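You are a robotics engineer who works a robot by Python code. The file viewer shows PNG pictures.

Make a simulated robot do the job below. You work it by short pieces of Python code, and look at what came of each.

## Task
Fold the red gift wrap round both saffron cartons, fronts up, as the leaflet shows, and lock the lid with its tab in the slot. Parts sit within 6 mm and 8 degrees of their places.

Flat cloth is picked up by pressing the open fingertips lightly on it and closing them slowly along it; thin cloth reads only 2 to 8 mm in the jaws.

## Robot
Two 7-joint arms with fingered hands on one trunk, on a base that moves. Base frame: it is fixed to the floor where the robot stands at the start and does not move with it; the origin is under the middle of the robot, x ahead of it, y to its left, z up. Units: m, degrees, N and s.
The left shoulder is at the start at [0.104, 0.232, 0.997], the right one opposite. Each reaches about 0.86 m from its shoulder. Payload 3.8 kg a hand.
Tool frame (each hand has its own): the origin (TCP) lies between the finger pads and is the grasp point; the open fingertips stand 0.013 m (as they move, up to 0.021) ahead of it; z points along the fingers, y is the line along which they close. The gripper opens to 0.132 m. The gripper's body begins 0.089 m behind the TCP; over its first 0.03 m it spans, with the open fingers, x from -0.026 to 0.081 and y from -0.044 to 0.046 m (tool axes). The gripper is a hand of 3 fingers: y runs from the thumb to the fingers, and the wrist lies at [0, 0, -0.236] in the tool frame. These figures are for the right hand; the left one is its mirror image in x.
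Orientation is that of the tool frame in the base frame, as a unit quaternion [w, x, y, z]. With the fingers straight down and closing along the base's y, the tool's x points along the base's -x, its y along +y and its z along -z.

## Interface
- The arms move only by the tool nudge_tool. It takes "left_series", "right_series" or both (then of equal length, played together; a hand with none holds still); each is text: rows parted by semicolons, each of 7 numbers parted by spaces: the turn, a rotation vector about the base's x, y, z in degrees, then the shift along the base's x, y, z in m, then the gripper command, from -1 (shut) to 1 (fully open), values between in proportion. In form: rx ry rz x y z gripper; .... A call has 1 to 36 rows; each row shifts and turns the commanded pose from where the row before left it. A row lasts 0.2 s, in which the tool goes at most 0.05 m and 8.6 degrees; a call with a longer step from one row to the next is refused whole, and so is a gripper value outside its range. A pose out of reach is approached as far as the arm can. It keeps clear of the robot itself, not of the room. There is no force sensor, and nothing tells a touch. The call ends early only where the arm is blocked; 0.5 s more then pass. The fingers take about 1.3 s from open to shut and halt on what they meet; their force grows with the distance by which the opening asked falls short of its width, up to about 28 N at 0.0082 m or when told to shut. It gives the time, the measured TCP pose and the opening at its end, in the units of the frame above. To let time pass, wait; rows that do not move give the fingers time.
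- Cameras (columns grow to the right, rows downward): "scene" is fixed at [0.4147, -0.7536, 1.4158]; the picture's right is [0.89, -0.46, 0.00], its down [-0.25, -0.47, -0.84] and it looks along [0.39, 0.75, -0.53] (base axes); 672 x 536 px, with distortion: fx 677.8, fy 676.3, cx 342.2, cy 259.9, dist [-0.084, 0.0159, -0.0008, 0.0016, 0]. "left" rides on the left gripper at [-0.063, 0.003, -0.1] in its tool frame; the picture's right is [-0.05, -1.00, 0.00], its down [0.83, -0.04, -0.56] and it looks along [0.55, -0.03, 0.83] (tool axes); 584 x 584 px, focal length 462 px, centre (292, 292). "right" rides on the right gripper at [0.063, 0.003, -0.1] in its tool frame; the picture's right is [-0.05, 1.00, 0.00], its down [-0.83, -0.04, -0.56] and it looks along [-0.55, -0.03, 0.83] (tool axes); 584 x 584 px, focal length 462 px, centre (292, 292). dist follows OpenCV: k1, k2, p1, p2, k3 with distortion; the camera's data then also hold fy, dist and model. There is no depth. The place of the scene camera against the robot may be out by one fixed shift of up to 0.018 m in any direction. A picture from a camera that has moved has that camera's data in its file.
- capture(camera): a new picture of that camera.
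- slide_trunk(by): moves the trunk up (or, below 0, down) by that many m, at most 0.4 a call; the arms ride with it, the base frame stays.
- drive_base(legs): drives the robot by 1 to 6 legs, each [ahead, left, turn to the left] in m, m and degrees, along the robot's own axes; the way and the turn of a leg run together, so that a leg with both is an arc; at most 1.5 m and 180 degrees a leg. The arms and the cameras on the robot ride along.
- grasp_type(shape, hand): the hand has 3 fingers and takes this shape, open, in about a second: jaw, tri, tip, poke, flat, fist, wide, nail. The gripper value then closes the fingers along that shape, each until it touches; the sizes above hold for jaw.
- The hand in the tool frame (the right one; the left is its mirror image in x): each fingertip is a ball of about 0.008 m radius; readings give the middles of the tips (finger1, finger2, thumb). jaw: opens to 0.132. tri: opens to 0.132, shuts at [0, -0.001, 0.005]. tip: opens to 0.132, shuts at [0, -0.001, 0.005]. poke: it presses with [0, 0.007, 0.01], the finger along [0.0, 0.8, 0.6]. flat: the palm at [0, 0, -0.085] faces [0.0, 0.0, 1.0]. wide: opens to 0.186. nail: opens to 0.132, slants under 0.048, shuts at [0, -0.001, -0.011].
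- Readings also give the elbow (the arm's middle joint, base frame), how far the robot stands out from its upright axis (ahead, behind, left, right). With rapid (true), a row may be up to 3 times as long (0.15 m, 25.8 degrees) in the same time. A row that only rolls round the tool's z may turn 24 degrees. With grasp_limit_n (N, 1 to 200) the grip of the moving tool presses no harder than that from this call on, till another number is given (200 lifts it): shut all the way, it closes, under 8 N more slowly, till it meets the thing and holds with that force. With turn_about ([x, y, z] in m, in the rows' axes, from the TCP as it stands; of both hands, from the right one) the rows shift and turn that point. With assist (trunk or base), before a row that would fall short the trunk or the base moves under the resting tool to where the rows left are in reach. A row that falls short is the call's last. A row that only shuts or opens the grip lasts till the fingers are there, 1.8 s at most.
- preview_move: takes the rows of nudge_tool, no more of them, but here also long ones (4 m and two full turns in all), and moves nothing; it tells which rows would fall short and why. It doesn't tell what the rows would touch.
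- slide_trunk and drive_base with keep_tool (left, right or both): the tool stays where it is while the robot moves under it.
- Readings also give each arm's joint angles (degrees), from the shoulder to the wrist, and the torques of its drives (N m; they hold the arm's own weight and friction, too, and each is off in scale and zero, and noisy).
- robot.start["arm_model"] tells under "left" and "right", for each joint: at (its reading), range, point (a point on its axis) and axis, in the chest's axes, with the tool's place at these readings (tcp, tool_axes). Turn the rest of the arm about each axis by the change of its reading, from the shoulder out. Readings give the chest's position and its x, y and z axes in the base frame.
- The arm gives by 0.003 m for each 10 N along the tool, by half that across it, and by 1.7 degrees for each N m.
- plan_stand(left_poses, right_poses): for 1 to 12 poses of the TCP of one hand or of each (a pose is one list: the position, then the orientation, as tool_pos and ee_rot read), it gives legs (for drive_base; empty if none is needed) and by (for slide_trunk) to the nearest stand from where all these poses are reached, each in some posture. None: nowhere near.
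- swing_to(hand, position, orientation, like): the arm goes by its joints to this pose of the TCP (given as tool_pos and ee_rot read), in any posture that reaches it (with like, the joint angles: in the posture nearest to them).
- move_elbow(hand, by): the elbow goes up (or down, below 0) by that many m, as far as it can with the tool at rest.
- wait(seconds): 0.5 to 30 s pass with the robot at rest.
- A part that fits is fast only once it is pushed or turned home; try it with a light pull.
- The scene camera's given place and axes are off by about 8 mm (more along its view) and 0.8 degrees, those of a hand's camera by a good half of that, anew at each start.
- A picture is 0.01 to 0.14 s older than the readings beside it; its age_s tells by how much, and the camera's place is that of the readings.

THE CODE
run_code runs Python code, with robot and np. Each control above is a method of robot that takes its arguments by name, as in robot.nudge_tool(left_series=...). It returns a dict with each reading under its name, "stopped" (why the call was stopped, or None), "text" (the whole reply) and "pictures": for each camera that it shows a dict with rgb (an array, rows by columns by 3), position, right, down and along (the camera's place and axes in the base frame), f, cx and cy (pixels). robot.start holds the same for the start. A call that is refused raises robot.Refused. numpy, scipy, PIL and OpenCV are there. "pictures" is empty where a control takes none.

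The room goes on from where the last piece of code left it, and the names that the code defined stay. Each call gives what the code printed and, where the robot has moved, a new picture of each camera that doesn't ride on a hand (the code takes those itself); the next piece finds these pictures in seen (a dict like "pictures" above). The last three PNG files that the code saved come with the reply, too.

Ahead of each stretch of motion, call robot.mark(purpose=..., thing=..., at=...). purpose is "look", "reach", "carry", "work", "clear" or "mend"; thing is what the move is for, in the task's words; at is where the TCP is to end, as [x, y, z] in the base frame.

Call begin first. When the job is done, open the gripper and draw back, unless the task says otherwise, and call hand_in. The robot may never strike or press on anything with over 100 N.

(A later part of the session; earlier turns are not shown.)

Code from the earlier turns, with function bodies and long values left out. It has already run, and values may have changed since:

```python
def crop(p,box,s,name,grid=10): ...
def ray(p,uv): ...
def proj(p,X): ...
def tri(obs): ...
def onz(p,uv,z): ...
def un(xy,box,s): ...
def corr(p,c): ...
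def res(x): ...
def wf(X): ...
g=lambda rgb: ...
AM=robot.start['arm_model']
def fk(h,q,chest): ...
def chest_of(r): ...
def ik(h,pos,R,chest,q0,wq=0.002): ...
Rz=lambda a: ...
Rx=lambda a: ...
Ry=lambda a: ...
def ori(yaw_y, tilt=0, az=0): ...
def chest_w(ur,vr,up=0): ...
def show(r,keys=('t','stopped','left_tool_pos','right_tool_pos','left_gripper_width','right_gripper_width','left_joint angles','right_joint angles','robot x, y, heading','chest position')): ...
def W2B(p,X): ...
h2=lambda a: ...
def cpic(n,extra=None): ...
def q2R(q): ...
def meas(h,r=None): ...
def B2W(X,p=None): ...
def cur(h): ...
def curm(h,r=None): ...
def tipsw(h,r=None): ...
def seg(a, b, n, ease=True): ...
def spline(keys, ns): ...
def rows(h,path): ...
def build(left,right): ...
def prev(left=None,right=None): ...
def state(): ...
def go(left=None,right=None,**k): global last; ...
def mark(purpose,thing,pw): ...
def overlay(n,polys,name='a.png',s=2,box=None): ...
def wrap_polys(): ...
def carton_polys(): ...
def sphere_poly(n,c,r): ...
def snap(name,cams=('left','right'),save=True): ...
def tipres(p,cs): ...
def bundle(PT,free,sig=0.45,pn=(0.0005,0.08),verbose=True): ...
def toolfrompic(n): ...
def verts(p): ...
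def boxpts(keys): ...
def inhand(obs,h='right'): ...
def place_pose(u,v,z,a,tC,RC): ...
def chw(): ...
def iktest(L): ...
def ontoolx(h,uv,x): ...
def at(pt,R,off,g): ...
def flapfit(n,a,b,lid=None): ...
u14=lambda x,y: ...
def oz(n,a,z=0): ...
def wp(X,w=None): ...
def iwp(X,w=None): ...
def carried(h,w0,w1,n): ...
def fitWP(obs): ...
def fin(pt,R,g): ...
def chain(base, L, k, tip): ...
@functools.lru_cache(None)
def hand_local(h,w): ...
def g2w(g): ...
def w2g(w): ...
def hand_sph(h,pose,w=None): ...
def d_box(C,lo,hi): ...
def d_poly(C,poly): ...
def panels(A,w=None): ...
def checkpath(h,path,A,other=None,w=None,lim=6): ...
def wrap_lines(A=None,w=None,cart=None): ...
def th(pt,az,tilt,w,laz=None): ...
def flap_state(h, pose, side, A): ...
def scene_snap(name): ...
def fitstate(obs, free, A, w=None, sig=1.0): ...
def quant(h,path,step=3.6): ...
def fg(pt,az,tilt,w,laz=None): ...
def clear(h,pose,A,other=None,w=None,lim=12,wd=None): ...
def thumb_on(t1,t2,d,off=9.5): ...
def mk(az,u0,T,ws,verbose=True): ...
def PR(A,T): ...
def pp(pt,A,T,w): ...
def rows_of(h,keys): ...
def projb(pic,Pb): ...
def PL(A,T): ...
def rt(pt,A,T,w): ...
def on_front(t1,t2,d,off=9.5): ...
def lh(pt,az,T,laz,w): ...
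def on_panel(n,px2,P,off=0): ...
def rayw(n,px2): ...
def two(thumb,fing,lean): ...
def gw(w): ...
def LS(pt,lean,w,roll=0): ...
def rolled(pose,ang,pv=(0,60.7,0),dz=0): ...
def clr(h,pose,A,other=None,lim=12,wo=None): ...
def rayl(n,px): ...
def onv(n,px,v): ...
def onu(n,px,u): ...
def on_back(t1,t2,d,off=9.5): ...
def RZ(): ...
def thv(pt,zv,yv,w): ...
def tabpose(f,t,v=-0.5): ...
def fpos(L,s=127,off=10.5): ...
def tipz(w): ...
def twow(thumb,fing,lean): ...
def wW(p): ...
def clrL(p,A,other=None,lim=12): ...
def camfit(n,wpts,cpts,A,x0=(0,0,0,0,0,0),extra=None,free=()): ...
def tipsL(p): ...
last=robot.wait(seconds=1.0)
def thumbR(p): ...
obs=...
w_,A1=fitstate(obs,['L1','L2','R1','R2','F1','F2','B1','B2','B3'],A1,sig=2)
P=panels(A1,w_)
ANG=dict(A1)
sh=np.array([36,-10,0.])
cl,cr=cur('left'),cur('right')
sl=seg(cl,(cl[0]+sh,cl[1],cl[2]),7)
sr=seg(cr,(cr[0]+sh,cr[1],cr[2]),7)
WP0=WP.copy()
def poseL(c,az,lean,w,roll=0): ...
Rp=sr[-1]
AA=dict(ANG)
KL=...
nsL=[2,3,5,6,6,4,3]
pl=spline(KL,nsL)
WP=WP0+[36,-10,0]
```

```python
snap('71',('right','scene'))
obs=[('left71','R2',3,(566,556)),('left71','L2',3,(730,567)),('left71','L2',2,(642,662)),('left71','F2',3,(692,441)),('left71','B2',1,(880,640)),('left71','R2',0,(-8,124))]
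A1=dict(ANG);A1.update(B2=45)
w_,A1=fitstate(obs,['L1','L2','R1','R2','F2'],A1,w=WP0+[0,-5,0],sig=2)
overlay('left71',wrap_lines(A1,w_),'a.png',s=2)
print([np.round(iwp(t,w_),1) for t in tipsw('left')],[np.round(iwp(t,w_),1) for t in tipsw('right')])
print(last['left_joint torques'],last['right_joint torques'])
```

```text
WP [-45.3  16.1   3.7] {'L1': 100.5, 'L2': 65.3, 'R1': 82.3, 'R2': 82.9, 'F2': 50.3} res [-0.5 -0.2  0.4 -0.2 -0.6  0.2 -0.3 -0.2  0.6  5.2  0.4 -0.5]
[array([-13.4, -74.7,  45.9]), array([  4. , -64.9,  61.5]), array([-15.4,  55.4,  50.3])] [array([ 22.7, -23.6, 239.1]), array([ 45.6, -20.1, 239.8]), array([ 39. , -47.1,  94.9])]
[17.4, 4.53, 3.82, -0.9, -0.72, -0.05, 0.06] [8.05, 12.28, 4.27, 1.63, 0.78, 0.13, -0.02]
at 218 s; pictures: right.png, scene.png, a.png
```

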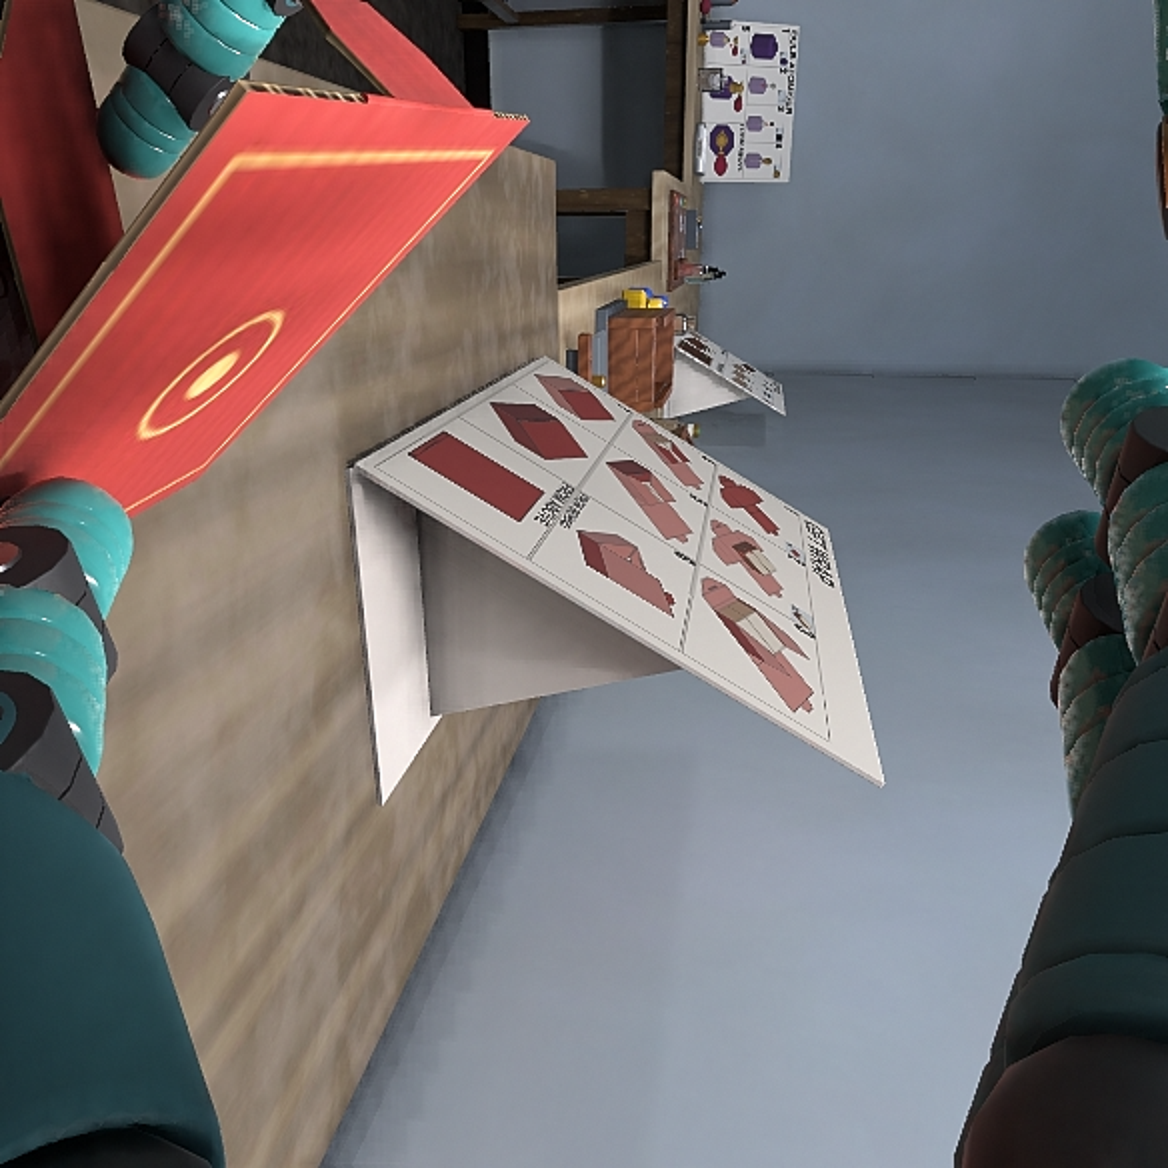

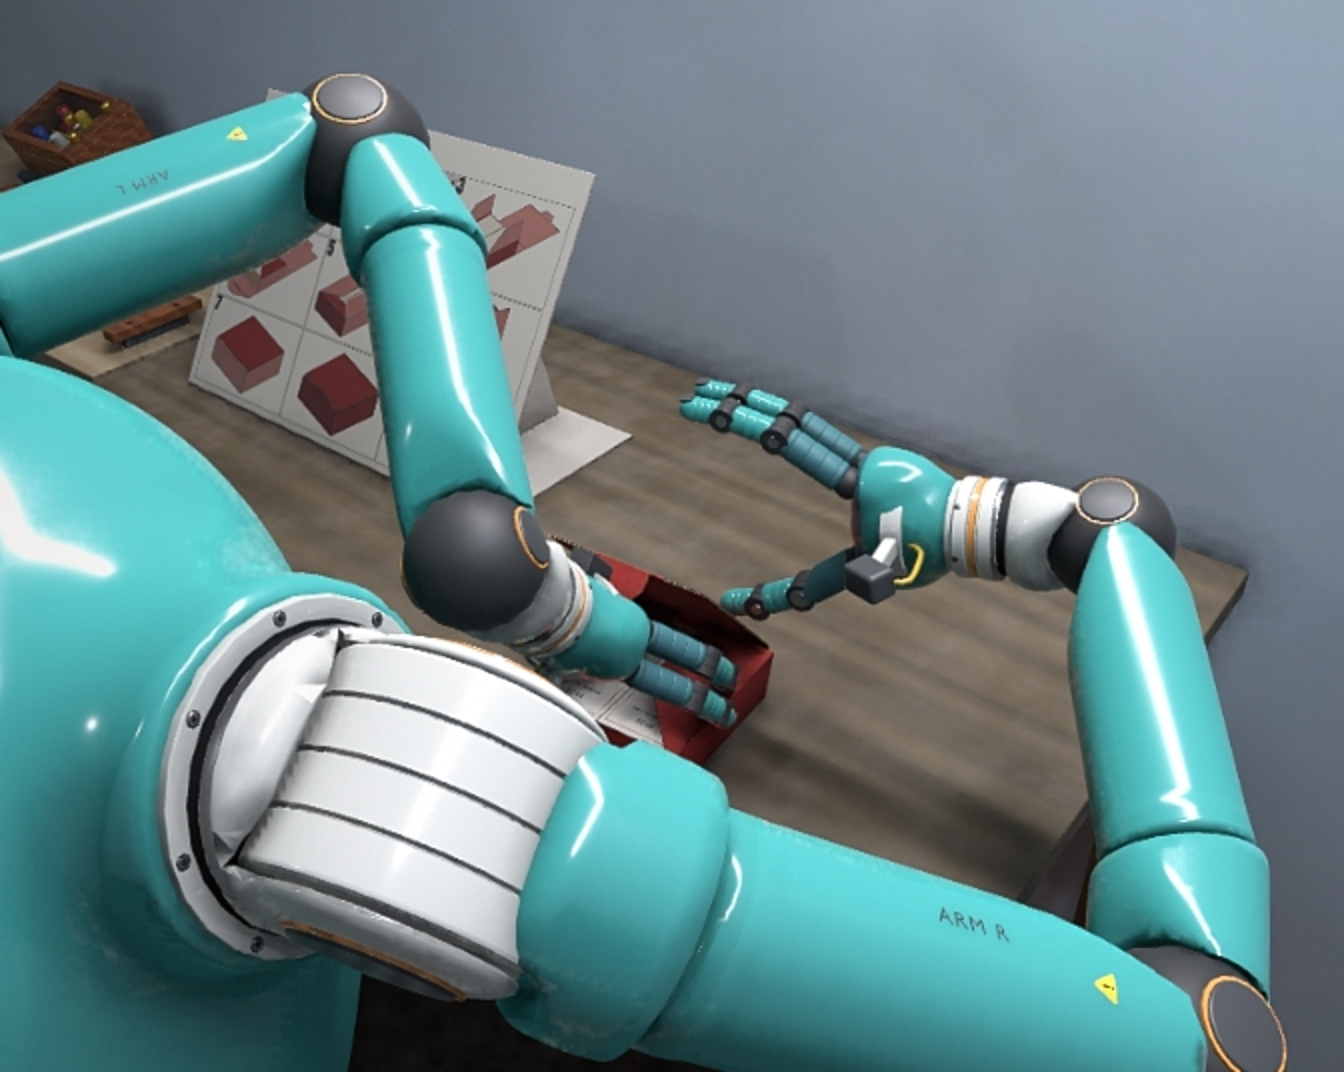

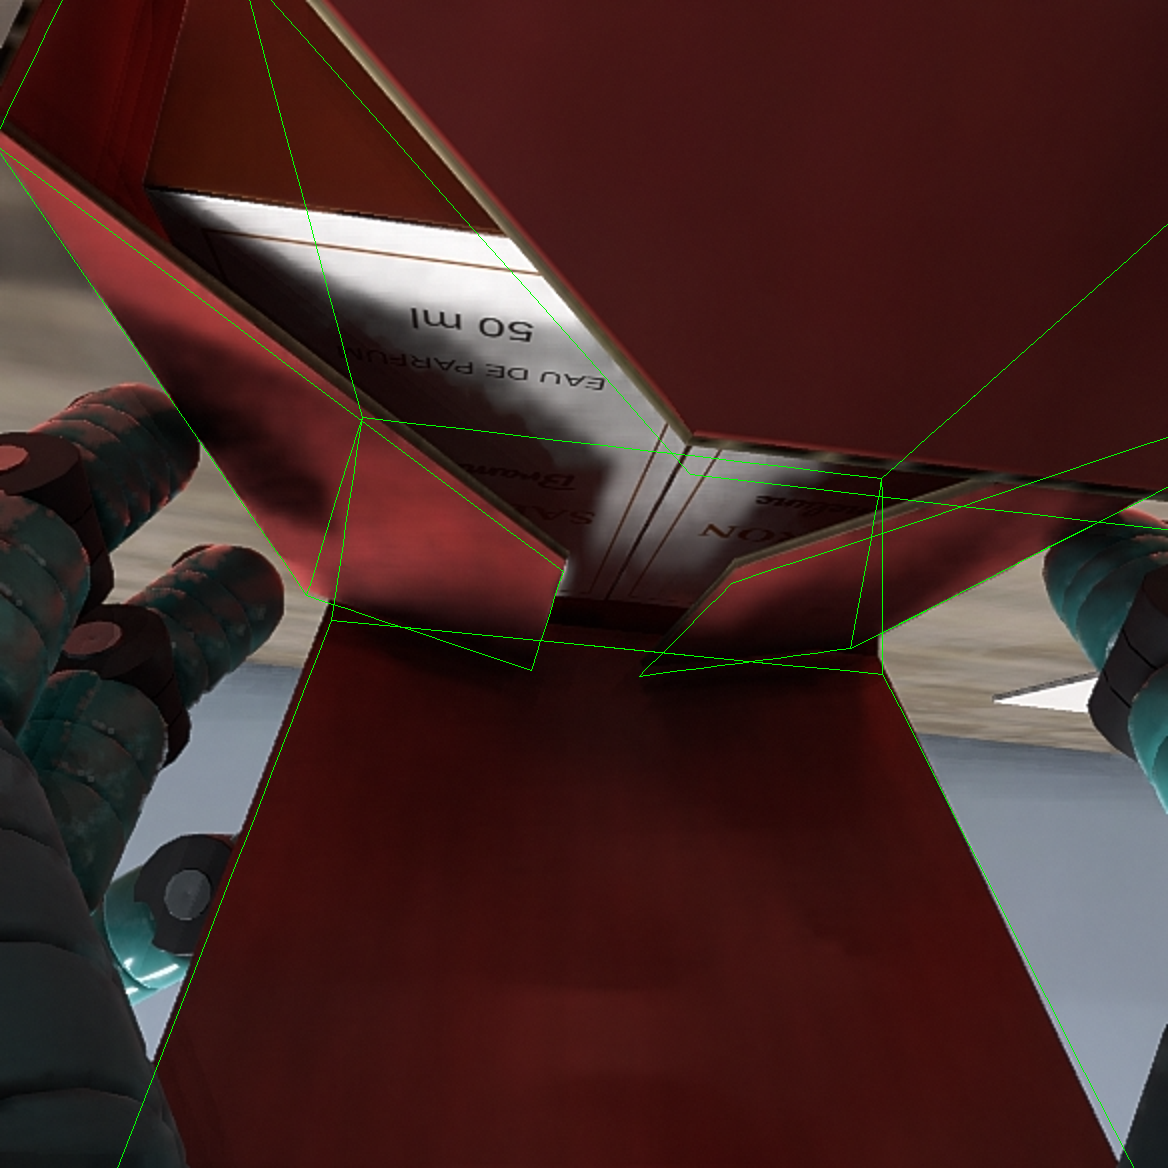

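```python
obs2=obs[:4]+[obs[5],('right71','B2',3,(243,85)),('right71','B2',2,(527,118))]
w_,A1=fitstate(obs2,['L1','L2','R1','R2','F2','B1','B2'],A1,w=w_,sig=2)
WP=np.array(w_); y=WP[2]; ANG=dict(A1)
print([np.round(iwp(t),1) for t in tipsw('left')],[np.round(iwp(t),1) for t in tipsw('right')])
cl,cr=cur('left'),cur('right')
print(tipsL(cl),thumbR(cr))
def rk(t1,t2,d,A,T,v=-40):
    u,z=on_back(t1,t2,d); p=rt([u-1.5,v-1,z-1.2],A,T,130); return (p[0],p[1],cr[2])
R1k,R2k=rk(88,51,76,96,80),rk(88,63,78,96,80)
pr=seg(cr,R1k,5)+[R1k]*3+seg(R1k,R2k,5)
KL=[(cl[0]+[0,0,5],cl[1],cl[2]),poseL((-26,-6,72),-88,40,150,2),poseL((-82,4,122),-86,35,166,2),poseL((-112,62,144),-68,14,166,2),poseL((-83,128,124),-38,-22,166,2),poseL((-32,138,66),-10,-54,166,3),poseL((-10,96,28),0,-70,166,3)]
pl=[cl]*4+[KL[0]]+spline(KL,[2,3,5,6,6,4])
gs=[cl[2]]*5+[gw(138),gw(152)]+[gw(166)]*(len(pl)-7)
pl=[(p[0],p[1],g) for p,g in zip(pl,gs)]
for i,p in enumerate(pl):
    q=pr[min(i,len(pr)-1)]; tu=thumbR(q)
    AA=dict(ANG);AA.update(L1=82,R1=82,L2=88,R2=88,B1=88,B2=np.interp(i,[0,4,7,12],[45,51,51,63]))
    print(i,tipsL(p),tu,{k:v for k,v in clear('left',p,AA,other=q,lim=15,wd=int(round(wW(p)))).items() if k[0] not in 'LRc'})
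out=prev(left=pl,right=pr)
```

```text
WP [-46.2  15.5   3.7] {'L1': 100.0, 'L2': 67.5, 'R1': 83.0, 'R2': 83.4, 'F2': 48.6, 'B1': 87.5, 'B2': 45.0} res [ 0.5  0.2  0.4 -0.4 -0.7  0.6  0.   0.  -0.4  0.3  0.2 -0.1 -0.5  0.1]
[array([-12.5, -74.3,  45.9]), array([  4.9, -64.4,  61.5]), array([-14.4,  55.9,  50.3])] [array([ 23.6, -23.2, 239.1]), array([ 46.5, -19.6, 239.8]), array([ 39.9, -46.7,  94.9])]
(array([-13.8,  58. ,  44.9]), array([ -4.8, -78.5,  51.5]), 120.0) [ 37.9 -50.6  93.2]
0 (array([-13.8,  58. ,  44.9]), array([ -4.8, -78.5,  51.5]), 120.0) [ 34.4 -49.1  94.6] {}
1 (array([-13.8,  58. ,  44.9]), array([ -4.8, -78.5,  51.5]), 120.0) [ 29.2 -47.   96.6] {}
2 (array([-13.8,  58. ,  44.9]), array([ -4.8, -78.5,  51.5]), 120.0) [ 23.4 -44.6  98.9] {}
3 (array([-13.8,  58. ,  44.9]), array([ -4.8, -78.5,  51.5]), 120.0) [ 18.2 -42.5 100.9] {'B2': (14.5, 'finger')}
4 (array([-13.8,  58. ,  49.9]), array([ -4.8, -78.5,  56.5]), 120.0) [ 14.7 -41.  102.3] {'B2': (7.8, 'finger')}
5 (array([-19.2,  69.3,  57.3]), array([-11.4, -85.4,  63.8]), 138.0) [ 14.7 -41.  102.3] {'B2': (8.9, 'finger')}
6 (array([-29.3,  78.9,  69.5]), array([-23.5, -89.9,  75.4]), 152.0) [ 14.7 -41.  102.3] {}
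7 (array([-49.7,  88.7,  88.1]), array([-41.2, -94. ,  94.5]), 166.0) [ 14.7 -41.  102.3] {}
8 (array([-71.5,  92. , 106.1]), array([-60.9, -90.6, 112.6]), 166.0) [ 12.8 -41.  100.6] {}
9 (array([-88.4,  95.7, 118.8]), array([-75.7, -86.7, 125.2]), 166.0) [ 10.  -41.   98.2] {}
10 (array([-103.8,  102. ,  124.8]), array([-79.7, -79.3, 132.9]), 166.0) [  6.9 -41.   95.5] {}
11 (array([-118.1,  112.2,  130.4]), array([-82.6, -67.1, 139.3]), 166.0) [  4.1 -41.   93.1] {}
12 (array([-130.5,  124.4,  135.2]), array([-83.7, -52.3, 144.1]), 166.0) [  2.2 -41.   91.4] {}
13 (array([-140.2,  136.7,  138.7]), array([-82.4, -36.7, 146.8]), 166.0) [  2.2 -41.   91.4] {}
14 (array([-146.4,  147.2,  140.8]), array([-77.9, -22.3, 147.2]), 166.0) [  2.2 -41.   91.4] {}
15 (array([-151.4,  156.2,  138. ]), array([-68.8,  -6.7, 148.6]), 166.0) [  2.2 -41.   91.4] {}
16 (array([-154.5,  165.6,  134.6]), array([-58. ,  10.7, 147.7]), 166.0) [  2.2 -41.   91.4] {}
17 (array([-156.1,  174.3,  130.8]), array([-46.3,  28.6, 144.8]), 166.0) [  2.2 -41.   91.4] {}
18 (array([-156.6,  181.2,  127.1]), array([-34.2,  45.7, 140.3]), 166.0) [  2.2 -41.   91.4] {}
19 (array([-156.2,  185. ,  123.7]), array([-22.4,  60.6, 134.3]), 166.0) [  2.2 -41.   91.4] {}
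20 (array([-155.5,  184.6,  120.8]), array([-11.3,  72. , 127.2]), 166.0) [  2.2 -41.   91.4] {}
21 (array([-153. ,  181.7,  112.3]), array([ -0.6,  81. , 122.7]), 166.0) [  2.2 -41.   91.4] {}
22 (array([-148.4,  177.8,  102.2]), array([ 11.5,  89.9, 115.2]), 166.0) [  2.2 -41.   91.4] {}
23 (array([-142.4,  173. ,   91.3]), array([ 24.2,  98.6, 105.5]), 166.0) [  2.2 -41.   91.4] {}
24 (array([-135.5,  167.4,   80.3]), array([ 36.6, 107. ,  94.4]), 166.0) [  2.2 -41.   91.4] {}
25 (array([-128.7,  161. ,   70. ]), array([ 48. , 114.9,  82.5]), 166.0) [  2.2 -41.   91.4] {}
26 (array([-122.5,  154. ,   61.2]), array([ 57.5, 122.2,  70.8]), 166.0) [  2.2 -41.   91.4] {}
27 (array([-116.5,  146.2,   51.2]), array([ 64.7, 122.3,  61.6]), 166.0) [  2.2 -41.   91.4] {}
28 (array([-111.1,  132.5,   41.6]), array([ 70.9, 116.6,  52.3]), 166.0) [  2.2 -41.   91.4] {}
29 (array([-106.3,  115.1,   32.2]), array([ 76.2, 107.2,  42.6]), 166.0) [  2.2 -41.   91.4] {}
30 (array([-101.9,   96. ,   23.2]), array([80.9, 96. , 32.8]), 166.0) [  2.2 -41.   91.4] {'table': (14.3, 'finger')}
left 31 rows, max step [0.028 7.621]
right 31 rows, max step [0.007 0.665]
every row is in reach
left fingertips at the last pose, as now bent (base frame): [[0.74, -0.003, 0.821], [0.73, 0.001, 0.798], [0.623, -0.06, 0.804]]
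right fingertips at the last pose, as now bent (base frame): [[0.731, -0.12, 1.017], [0.751, -0.106, 1.017], [0.756, -0.135, 0.872]]
at 218 s; pictures: scene
```

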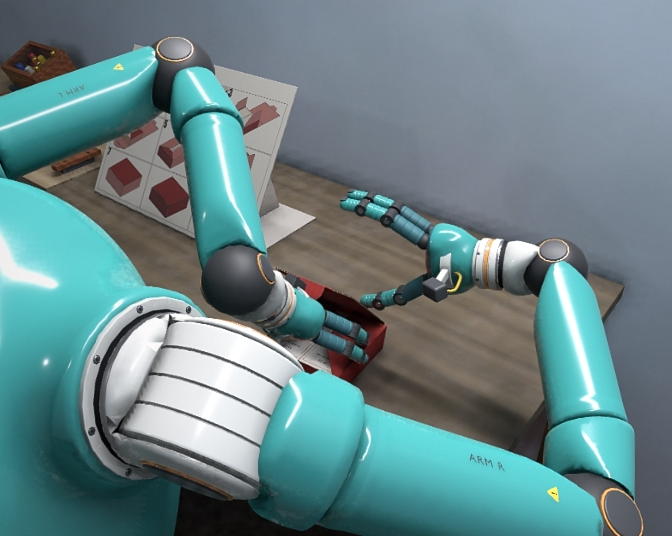

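```python
mark('clear','side flaps of the gift wrap',pl[12][0])
r=go(left=pl[:13],right=pr[:13])
snap('72',('left','right'))
print([np.round(iwp(t),1) for t in tipsw('left')],[np.round(iwp(t),1) for t in tipsw('right')])
```

```text
left 13 rows, max step [0.028 5.422]
right 13 rows, max step [0.007 0.665]
t 220.9
left meas [-152.5   44.7  139. ] err [1.1 0.3 3.5] rot err [ 0.1 -0.1  0.2] w 0.1639 q [134.4, 27.5, -79.2, 131.0, -89.9, 94.4, -118.4] elbow [-70. 264. 422.]
right meas [-42.6 -15.8 165.7] err [0.3 0.6 0.4] rot err [ 0.1  0.1 -0. ] w 0.1297 q [48.8, 60.0, -17.2, 110.3, 135.3, -63.9, -67.3] elbow [-240. -414.  140.]
[array([-93.3, -54.9, 143.4]), array([-71.5, -49.1, 152.6]), array([-130.6,  124.1,  140.9])] [array([-12.1, -14.9, 236.6]), array([ 10.9, -12.5, 237.2]), array([  2.5, -39.8,  92.4])]
at 221 s; pictures: scene, left.png, right.png
```

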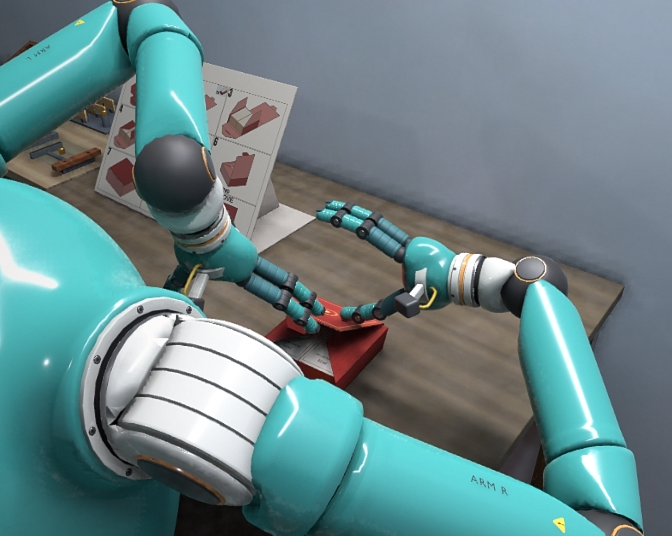

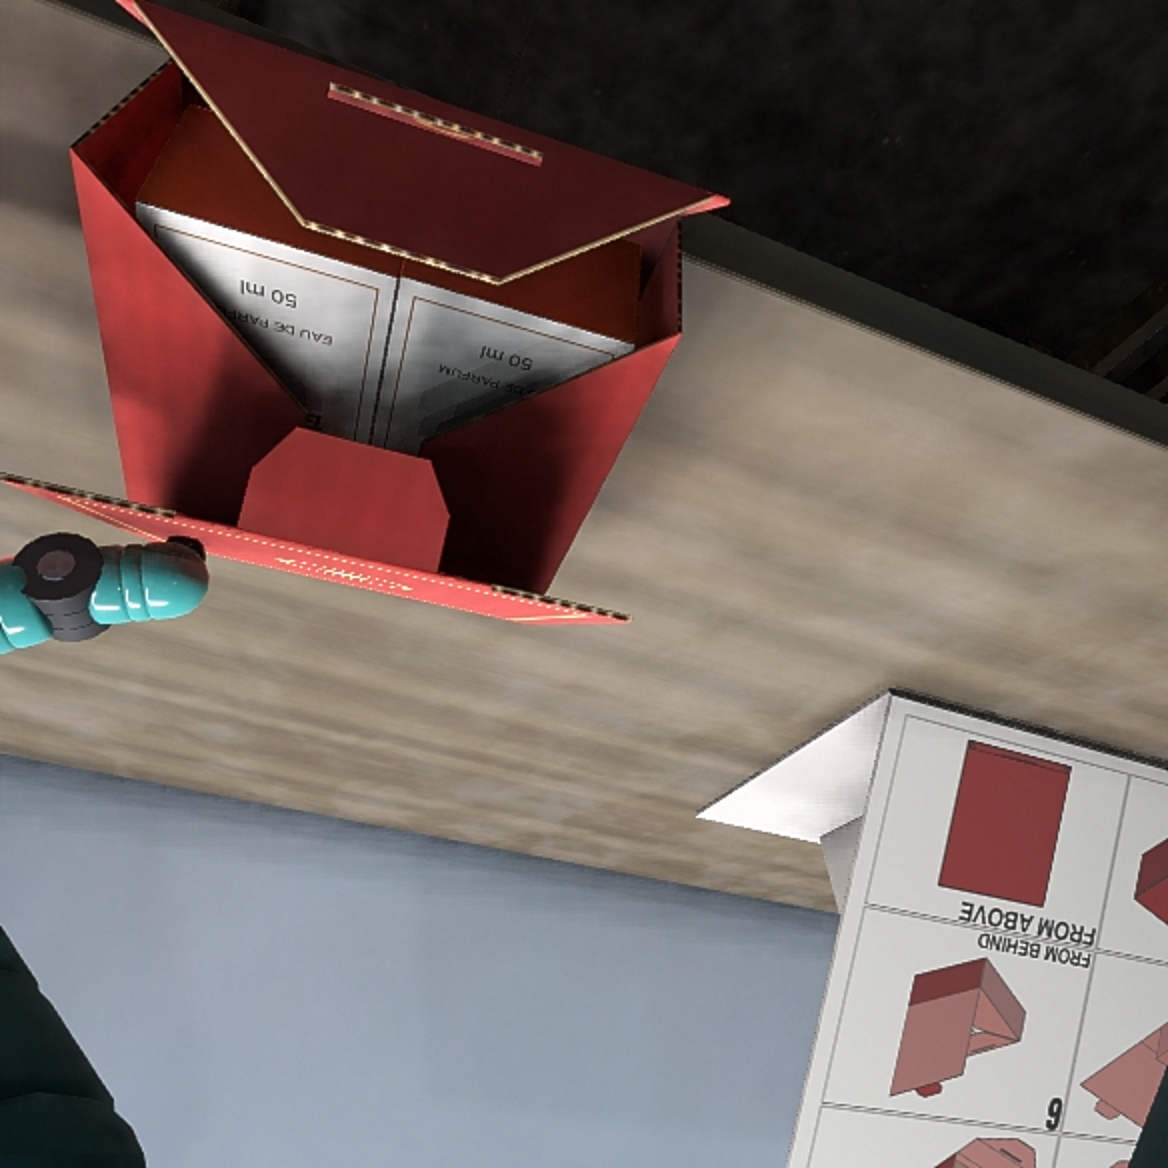

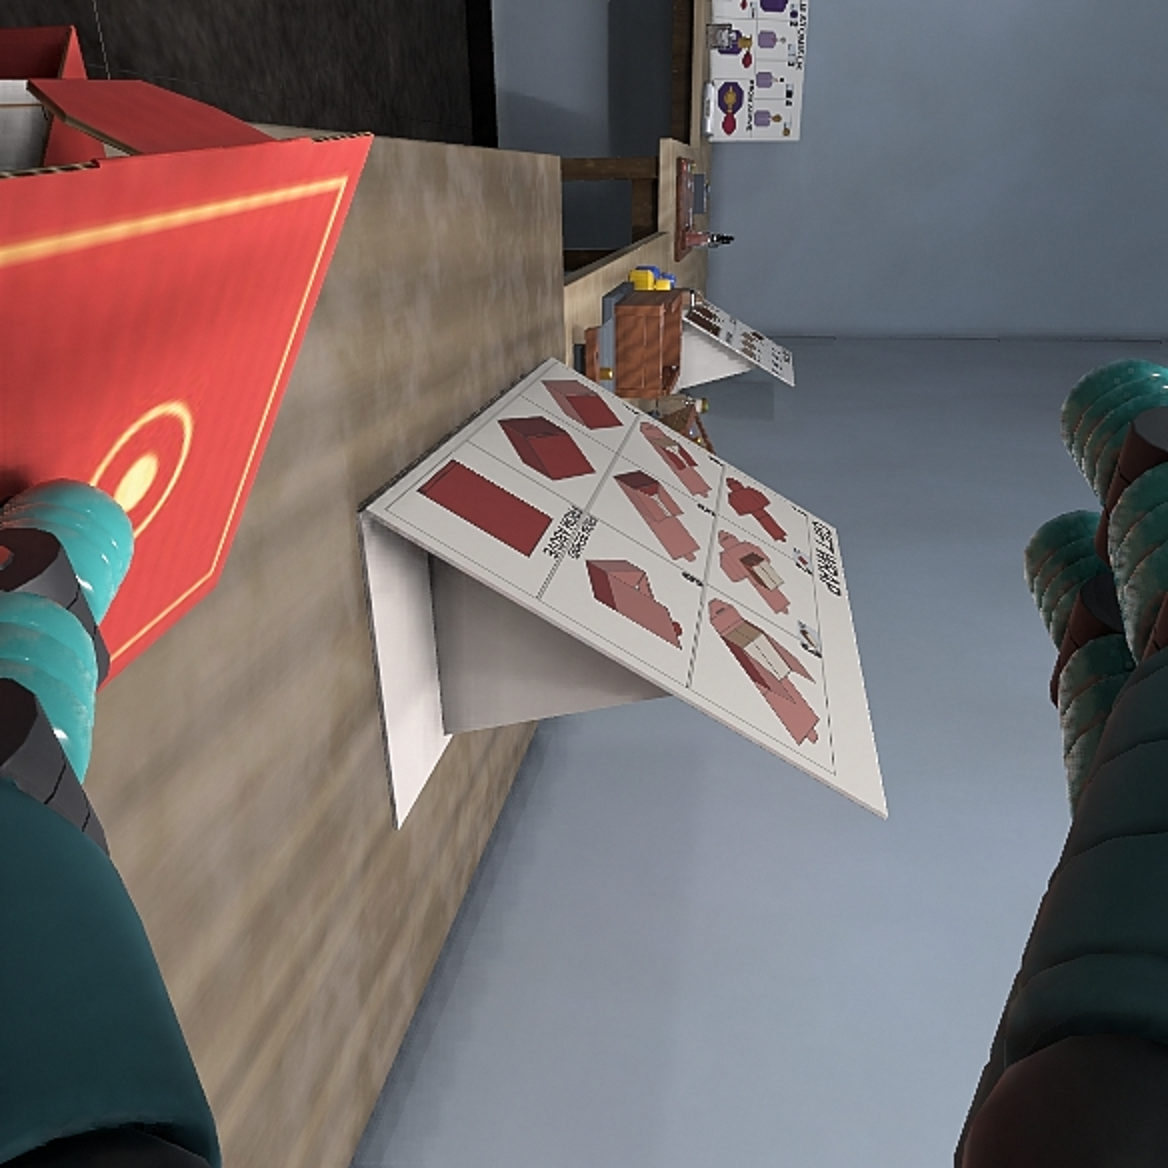

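```python
obs=[('left72','R2',0,(72,148)),('left72','L2',0,(681,335)),('left72','F2',3,(304,224)),('left72','F2',2,(499,281)),('left72','F2',1,(729,202)),('left72','L1',0,(682,221)),
('left72','B2',2,(630,618)),('left72','B3',3,(301,427)),('left72','B3',2,(432,460)),('left72','R2',3,(308,415)),('left72','L2',3,(421,442)),('right72','B2',2,(372,134))]
A1=dict(ANG);A1.update(L1=83,R1=78,L2=88,R2=90,B2=63)
w_,A1=fitstate(obs,['L1','L2','R1','R2','F1','F2','B1','B2','B3'],A1,sig=2)
WP=np.array(w_); y=WP[2]; ANG=dict(A1)
x=camfit('left72',[(k,i,p) for n,k,i,p in obs if n=='left72'],[('front right',(137,203)),('front mid',(400,279)),('front left',(633,347)),('seam',(372,440))],ANG)
P=panels(ANG)
for k in ('L2','R2','F2','B2','B3'): print(k,np.round(iwp(P[k]),1).tolist())
overlay('left72',wrap_lines(ANG),'a.png',s=3,box=(0,0,400,340))
```

```text
WP [-45.9  13.4   3.4] {'L1': 89.2, 'L2': 85.1, 'R1': 80.6, 'R2': 92.3, 'F1': 48.8, 'F2': 47.6, 'B1': 90.9, 'B2': 60.8, 'B3': 97.0} res [ 0.4  0.2 -0.3  0.  -0.9 -0.4  0.9  0.7  0.5 -0.1 -0.7 -0.2  1.5 -0.1 -0.9 -0.1 -0.3  0.1 -0.5 -0.3  0.3  0.  -0.2  0.4]
corr [-1.07  0.94  0.63 -0.29 -0.06 -0.06] rms 1.56
front right [-54.3 -57.8  38.3]
front mid [-55.   -2.   38.3]
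front left [-55.4  53.2  38.3]
seam [ 1.2 -1.7 38.3]
L2 [[-65.7, 60.8, 42.3], [65.7, 60.8, 42.3], [57.7, 11.3, 47.2], [-13.8, 11.3, 47.2]]
R2 [[-65.7, -67.1, 41.7], [65.7, -67.1, 41.7], [57.7, -17.8, 47.9], [-13.8, -17.8, 47.9]]
F2 [[-94.2, -60.2, 32.6], [-94.2, 60.2, 32.6], [-89.7, 17.5, 72.7], [-89.7, -17.5, 72.7]]
B2 [[65.0, -60.2, 46.5], [65.0, 60.2, 46.5], [-45.7, 60.2, 106.1], [-45.7, -60.2, 106.1]]
B3 [[-45.7, -19.4, 106.1], [-45.7, 19.4, 106.1], [-53.7, 13.0, 85.9], [-53.7, -13.0, 85.9]]
at 221 s; pictures: a.png
```

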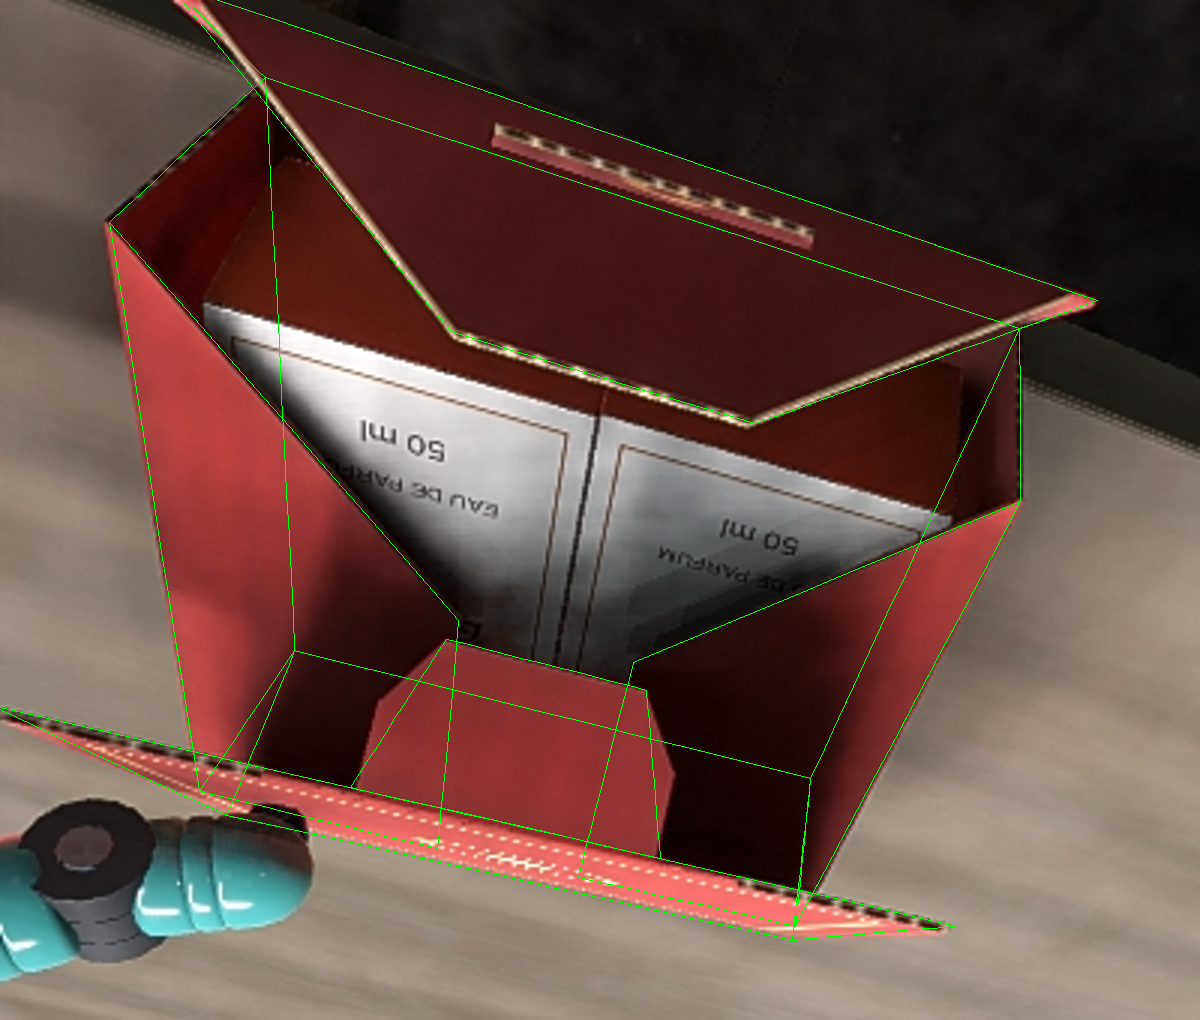

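```python
cl,cr=cur('left'),cur('right')
KL=[cl,poseL((-84,124,126),-40,-20,172,2),poseL((-34,136,68),-11,-53,172,3),poseL((-11,94,27),0,-70,172,3.5),poseL((-10.5,51,22),0,-72,172,3.5)]
pl=[(p[0],p[1],gw(172)) for p in spline(KL,[8,6,4,4])]
for i,p in enumerate(pl):
    print(i,tipsL(p),{k:v for k,v in clear('left',p,ANG,other=cr,lim=15,wd=172).items() if k[0] not in 'c'})
out=prev(left=pl)
```

```text
0 (array([-138. ,  141.9,  135.2]), array([-75.5, -35.9, 148.7]), 172.0) {}
1 (array([-142.3,  153.8,  132.9]), array([-66.6, -18.5, 149.5]), 172.0) {}
2 (array([-146.2,  164.1,  130.6]), array([-57.4,  -1.7, 149. ]), 172.0) {}
3 (array([-149.4,  172.6,  128.5]), array([-48. ,  14.2, 147.2]), 172.0) {}
4 (array([-152.1,  179.1,  126.6]), array([-38.6,  29. , 144.3]), 172.0) {}
5 (array([-154.2,  183.5,  125. ]), array([-29.4,  42.4, 140.3]), 172.0) {}
6 (array([-155.8,  185.5,  123.7]), array([-20.5,  54. , 135.3]), 172.0) {}
7 (array([-156.7,  185. ,  122.7]), array([-12. ,  63.6, 129.3]), 172.0) {}
8 (array([-156.3,  182.2,  115. ]), array([ -2.3,  73.2, 126. ]), 172.0) {}
9 (array([-152.7,  178.4,  105.2]), array([  9.7,  82.8, 119.1]), 172.0) {}
10 (array([-147.1,  173.6,   94.2]), array([ 22.8,  92.3, 109.4]), 172.0) {}
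11 (array([-140.3,  167.9,   82.8]), array([ 36. , 101.4,  97.8]), 172.0) {}
12 (array([-133.3,  161.4,   72.1]), array([ 48.1, 110.1,  85.3]), 172.0) {}
13 (array([-127.1,  154.1,   63. ]), array([ 58.1, 118.1,  72.9]), 172.0) {}
14 (array([-120.3,  145. ,   50.8]), array([ 66.4, 117.9,  62.1]), 172.0) {}
15 (array([-113.5,  129.3,   37.8]), array([ 74.2, 111.2,  49.8]), 172.0) {}
16 (array([-108.2,  111. ,   26.9]), array([ 80.2, 101.9,  39. ]), 172.0) {}
17 (array([-105.8,   94. ,   21.2]), array([82.8, 94. , 32.7]), 172.0) {'table': (14.1, 'finger')}
18 (array([-105.2,   83.4,   19.2]), array([83.4, 83.4, 30.7]), 172.0) {'table': (12.1, 'finger')}
19 (array([-104.9,   72.6,   17.6]), array([83.8, 72.6, 29.2]), 172.0) {'table': (10.5, 'finger'), 'L1': (11.0, 'finger'), 'L2': (11.1, 'finger'), 'F1': (14.0, 'thumb'), 'F2': (14.3, 'thumb'), 'B1': (11.9, 'finger'), 'B2': (12.7, 'finger')}
20 (array([-104.9,   61.9,   16.6]), array([83.7, 61.9, 28.1]), 172.0) {'table': (9.4, 'finger'), 'L1': (7.6, 'finger'), 'L2': (7.7, 'finger'), 'F1': (8.9, 'thumb'), 'F2': (9.4, 'thumb'), 'B1': (8.4, 'finger'), 'B2': (9.2, 'finger')}
21 (array([-105.3,   51. ,   16.2]), array([83.3, 51. , 27.7]), 172.0) {'table': (8.9, 'finger'), 'L1': (4.3, 'finger'), 'L2': (4.3, 'finger'), 'F1': (3.8, 'thumb'), 'F2': (4.5, 'thumb'), 'B1': (4.9, 'finger'), 'B2': (5.1, 'finger')}
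left 22 rows, max step [0.018 7.118]
every row is in reach
left fingertips at the last pose, as now bent (base frame): [[0.784, -0.025, 0.82], [0.781, -0.018, 0.797], [0.621, -0.107, 0.799]]
at 221 s; pictures: scene
```

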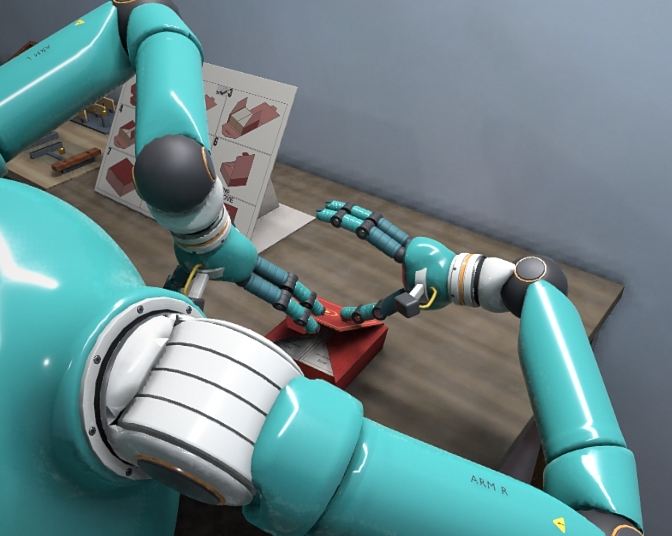

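```python
mark('reach','front flap of the gift wrap',pl[-1][0])
r=go(left=pl)
snap('73',('left',))
print([np.round(iwp(t),1) for t in tipsw('left')],[np.round(iwp(t),1) for t in tipsw('right')])
overlay('left73',wrap_lines(ANG),'a.png',s=2)
```

```text
left 22 rows, max step [0.018 7.118]
t 225.7
left meas [-58.6  56.6  21. ] err [ 0.3 -0.3  1.2] rot err [-0.   0.3 -0.2] w 0.1742 q [59.1, 61.7, -58.6, 118.8, -65.0, 19.0, -154.9] elbow [-202.  544.  153.]
right meas [-41.9 -15.4 166.2] err [1.  1.  0.9] rot err [-0.   0.2  0. ] w 0.1307 q [48.8, 60.0, -17.2, 110.2, 135.3, -63.9, -67.3] elbow [-237. -413.  144.]
[array([82.8, 47.6, 40.9]), array([84.6, 55. , 16.8]), array([-105.6,   52.9,   19. ])] [array([-11.4, -12.5, 237.1]), array([ 11.5,  -9.9, 237.6]), array([  3.2, -37.4,  92.9])]
at 226 s; pictures: scene, left.png, a.png
```

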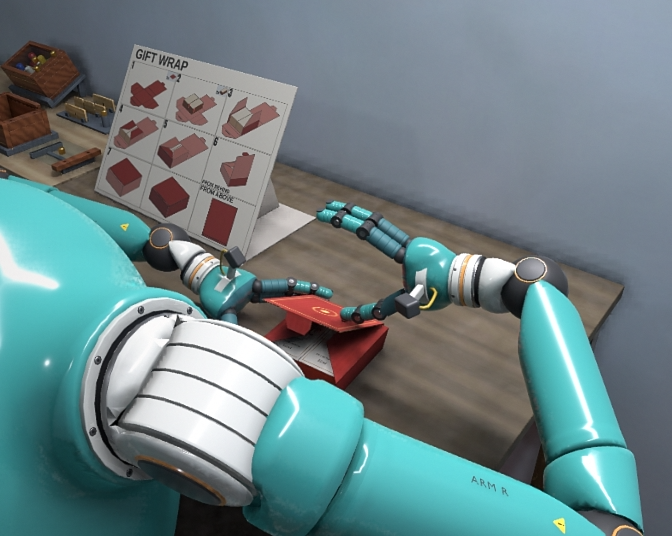

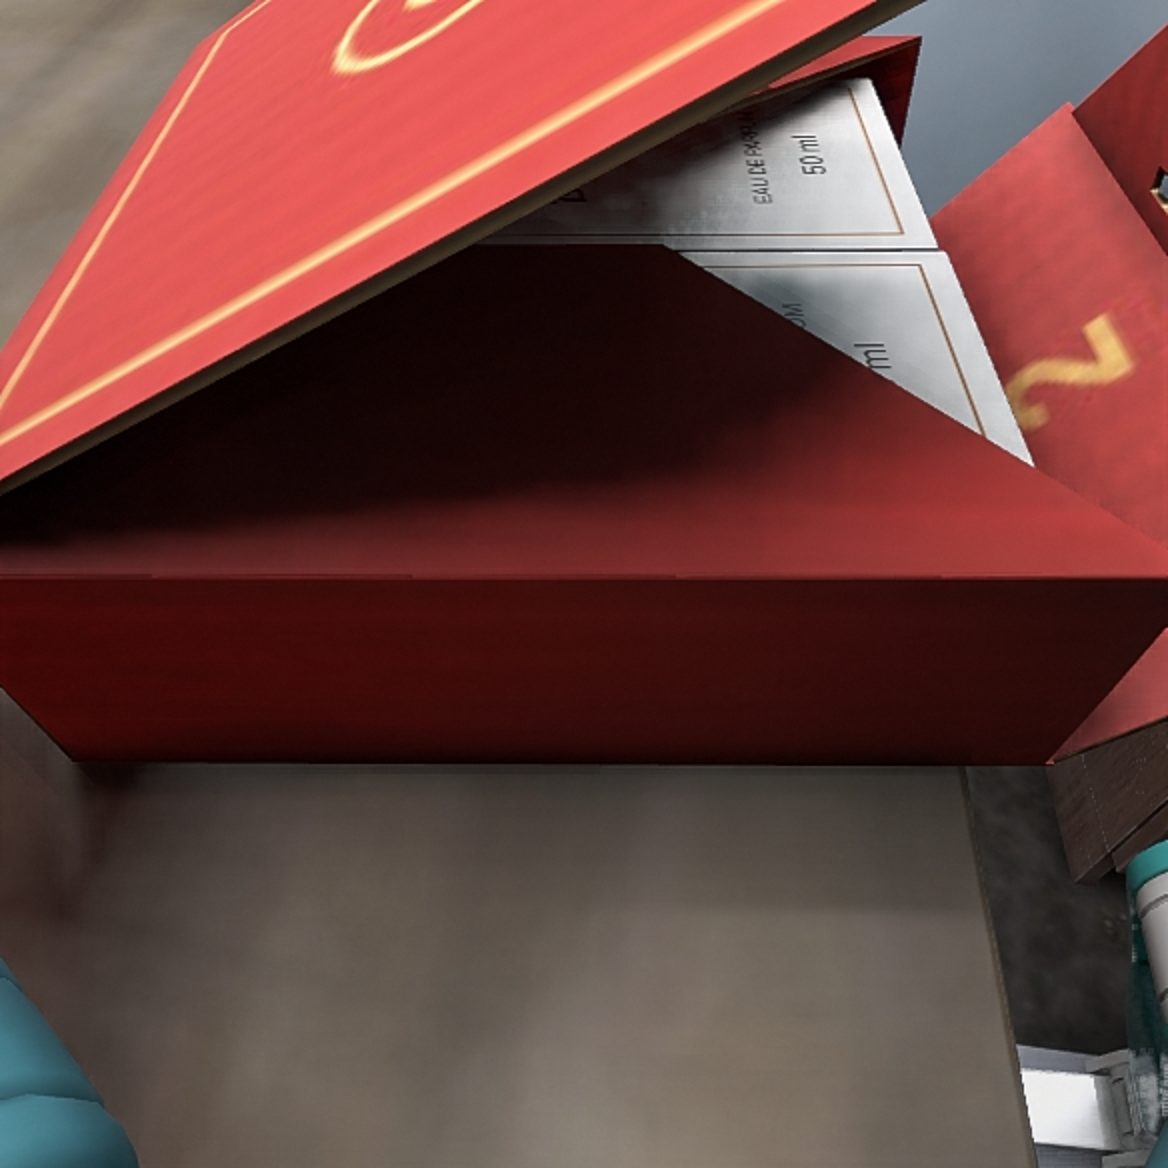

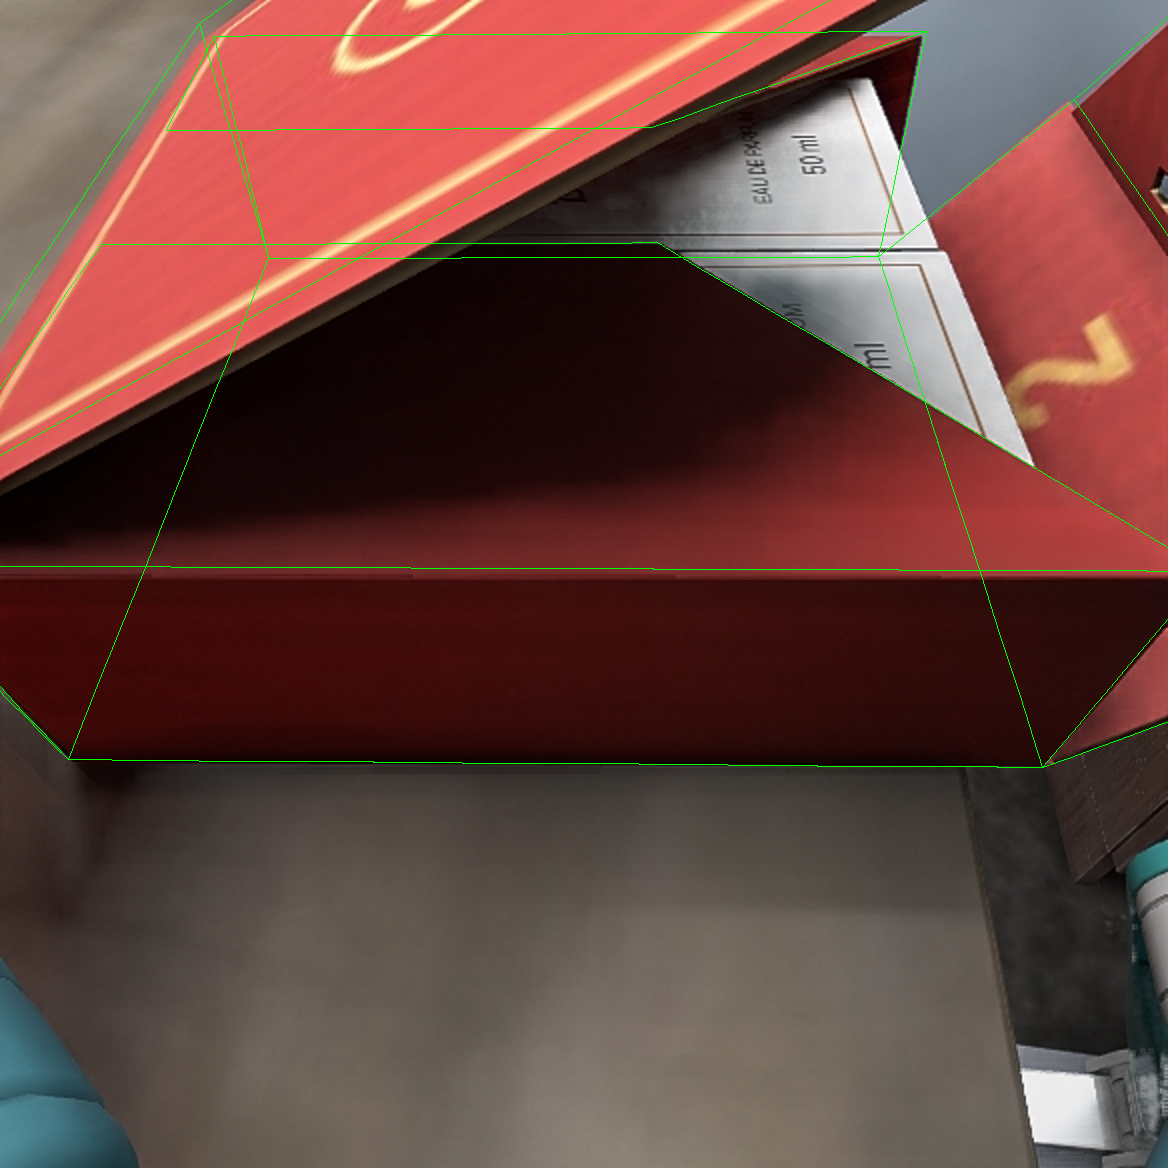

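```python
cl=cur('left')
ws=[163,155,151,147,143,139,135,135,135,135]
pa=[]
for i,w in enumerate(ws):
    f=np.clip((152-w)/17.,0,1)
    uf=np.interp(w,[135,152,172],[74.8,75.5,83.3])
    roll=3.5*(1-f); zc=22+4*f
    pa.append(poseL((uf-(w+17)/2+0.5,np.interp(w,[135,172],[47,51]),zc),0,-72,w,roll))
for p in pa: print(tipsL(p))
mark('work','front flap of the gift wrap',pa[-1][0])
r=go(left=pa,grasp_limit_n=5)
snap('74',('left','right'))
print([np.round(iwp(t),1) for t in tipsw('left')],[np.round(iwp(t),1) for t in tipsw('right')])
```

```text
(array([-100. ,   50. ,   16.5]), array([79.6, 50. , 27.5]), 163.0)
(array([-95.2,  49.2,  16.7]), array([76.5, 49.2, 27.2]), 155.0)
(array([-92.4,  48.7,  17.4]), array([75.3, 48.7, 27. ]), 151.0)
(array([-88.6,  48.3,  19.6]), array([75.2, 48.3, 26.7]), 147.0)
(array([-84.8,  47.9,  21.8]), array([75.1, 47.9, 26.4]), 143.0)
(array([-81. ,  47.4,  23.9]), array([75. , 47.4, 26.2]), 139.0)
(array([-77.2,  47. ,  26. ]), array([74.8, 47. , 26. ]), 135.0)
(array([-77.2,  47. ,  26. ]), array([74.8, 47. , 26. ]), 135.0)
(array([-77.2,  47. ,  26. ]), array([74.8, 47. , 26. ]), 135.0)
(array([-77.2,  47. ,  26. ]), array([74.8, 47. , 26. ]), 135.0)
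left 10 rows, max step [0.003 0.824]
t 228.1
left meas [-49.4  64.7  29.5] err [0.3 0.4 2.2] rot err [-0.2  0.3 -0.3] w 0.1432 q [58.3, 61.8, -55.1, 117.0, -60.2, 23.5, -155.4] elbow [-204.  545.  155.]
right meas [-42.  -15.5 166.3] err [0.9 0.9 1. ] rot err [-0.   0.2  0. ] w 0.1309 q [48.8, 60.0, -17.2, 110.2, 135.3, -63.9, -67.3] elbow [-237. -413.  144.]
[array([78.1, 45.5, 39.1]), array([77.6, 53. , 16.1]), array([-76.3,  49.2,  29.5])] [array([-11.5, -12.5, 237.2]), array([ 11.4,  -9.9, 237.7]), array([  2.7, -37.5,  93.6])]
at 228 s; pictures: scene, left.png, right.png
```

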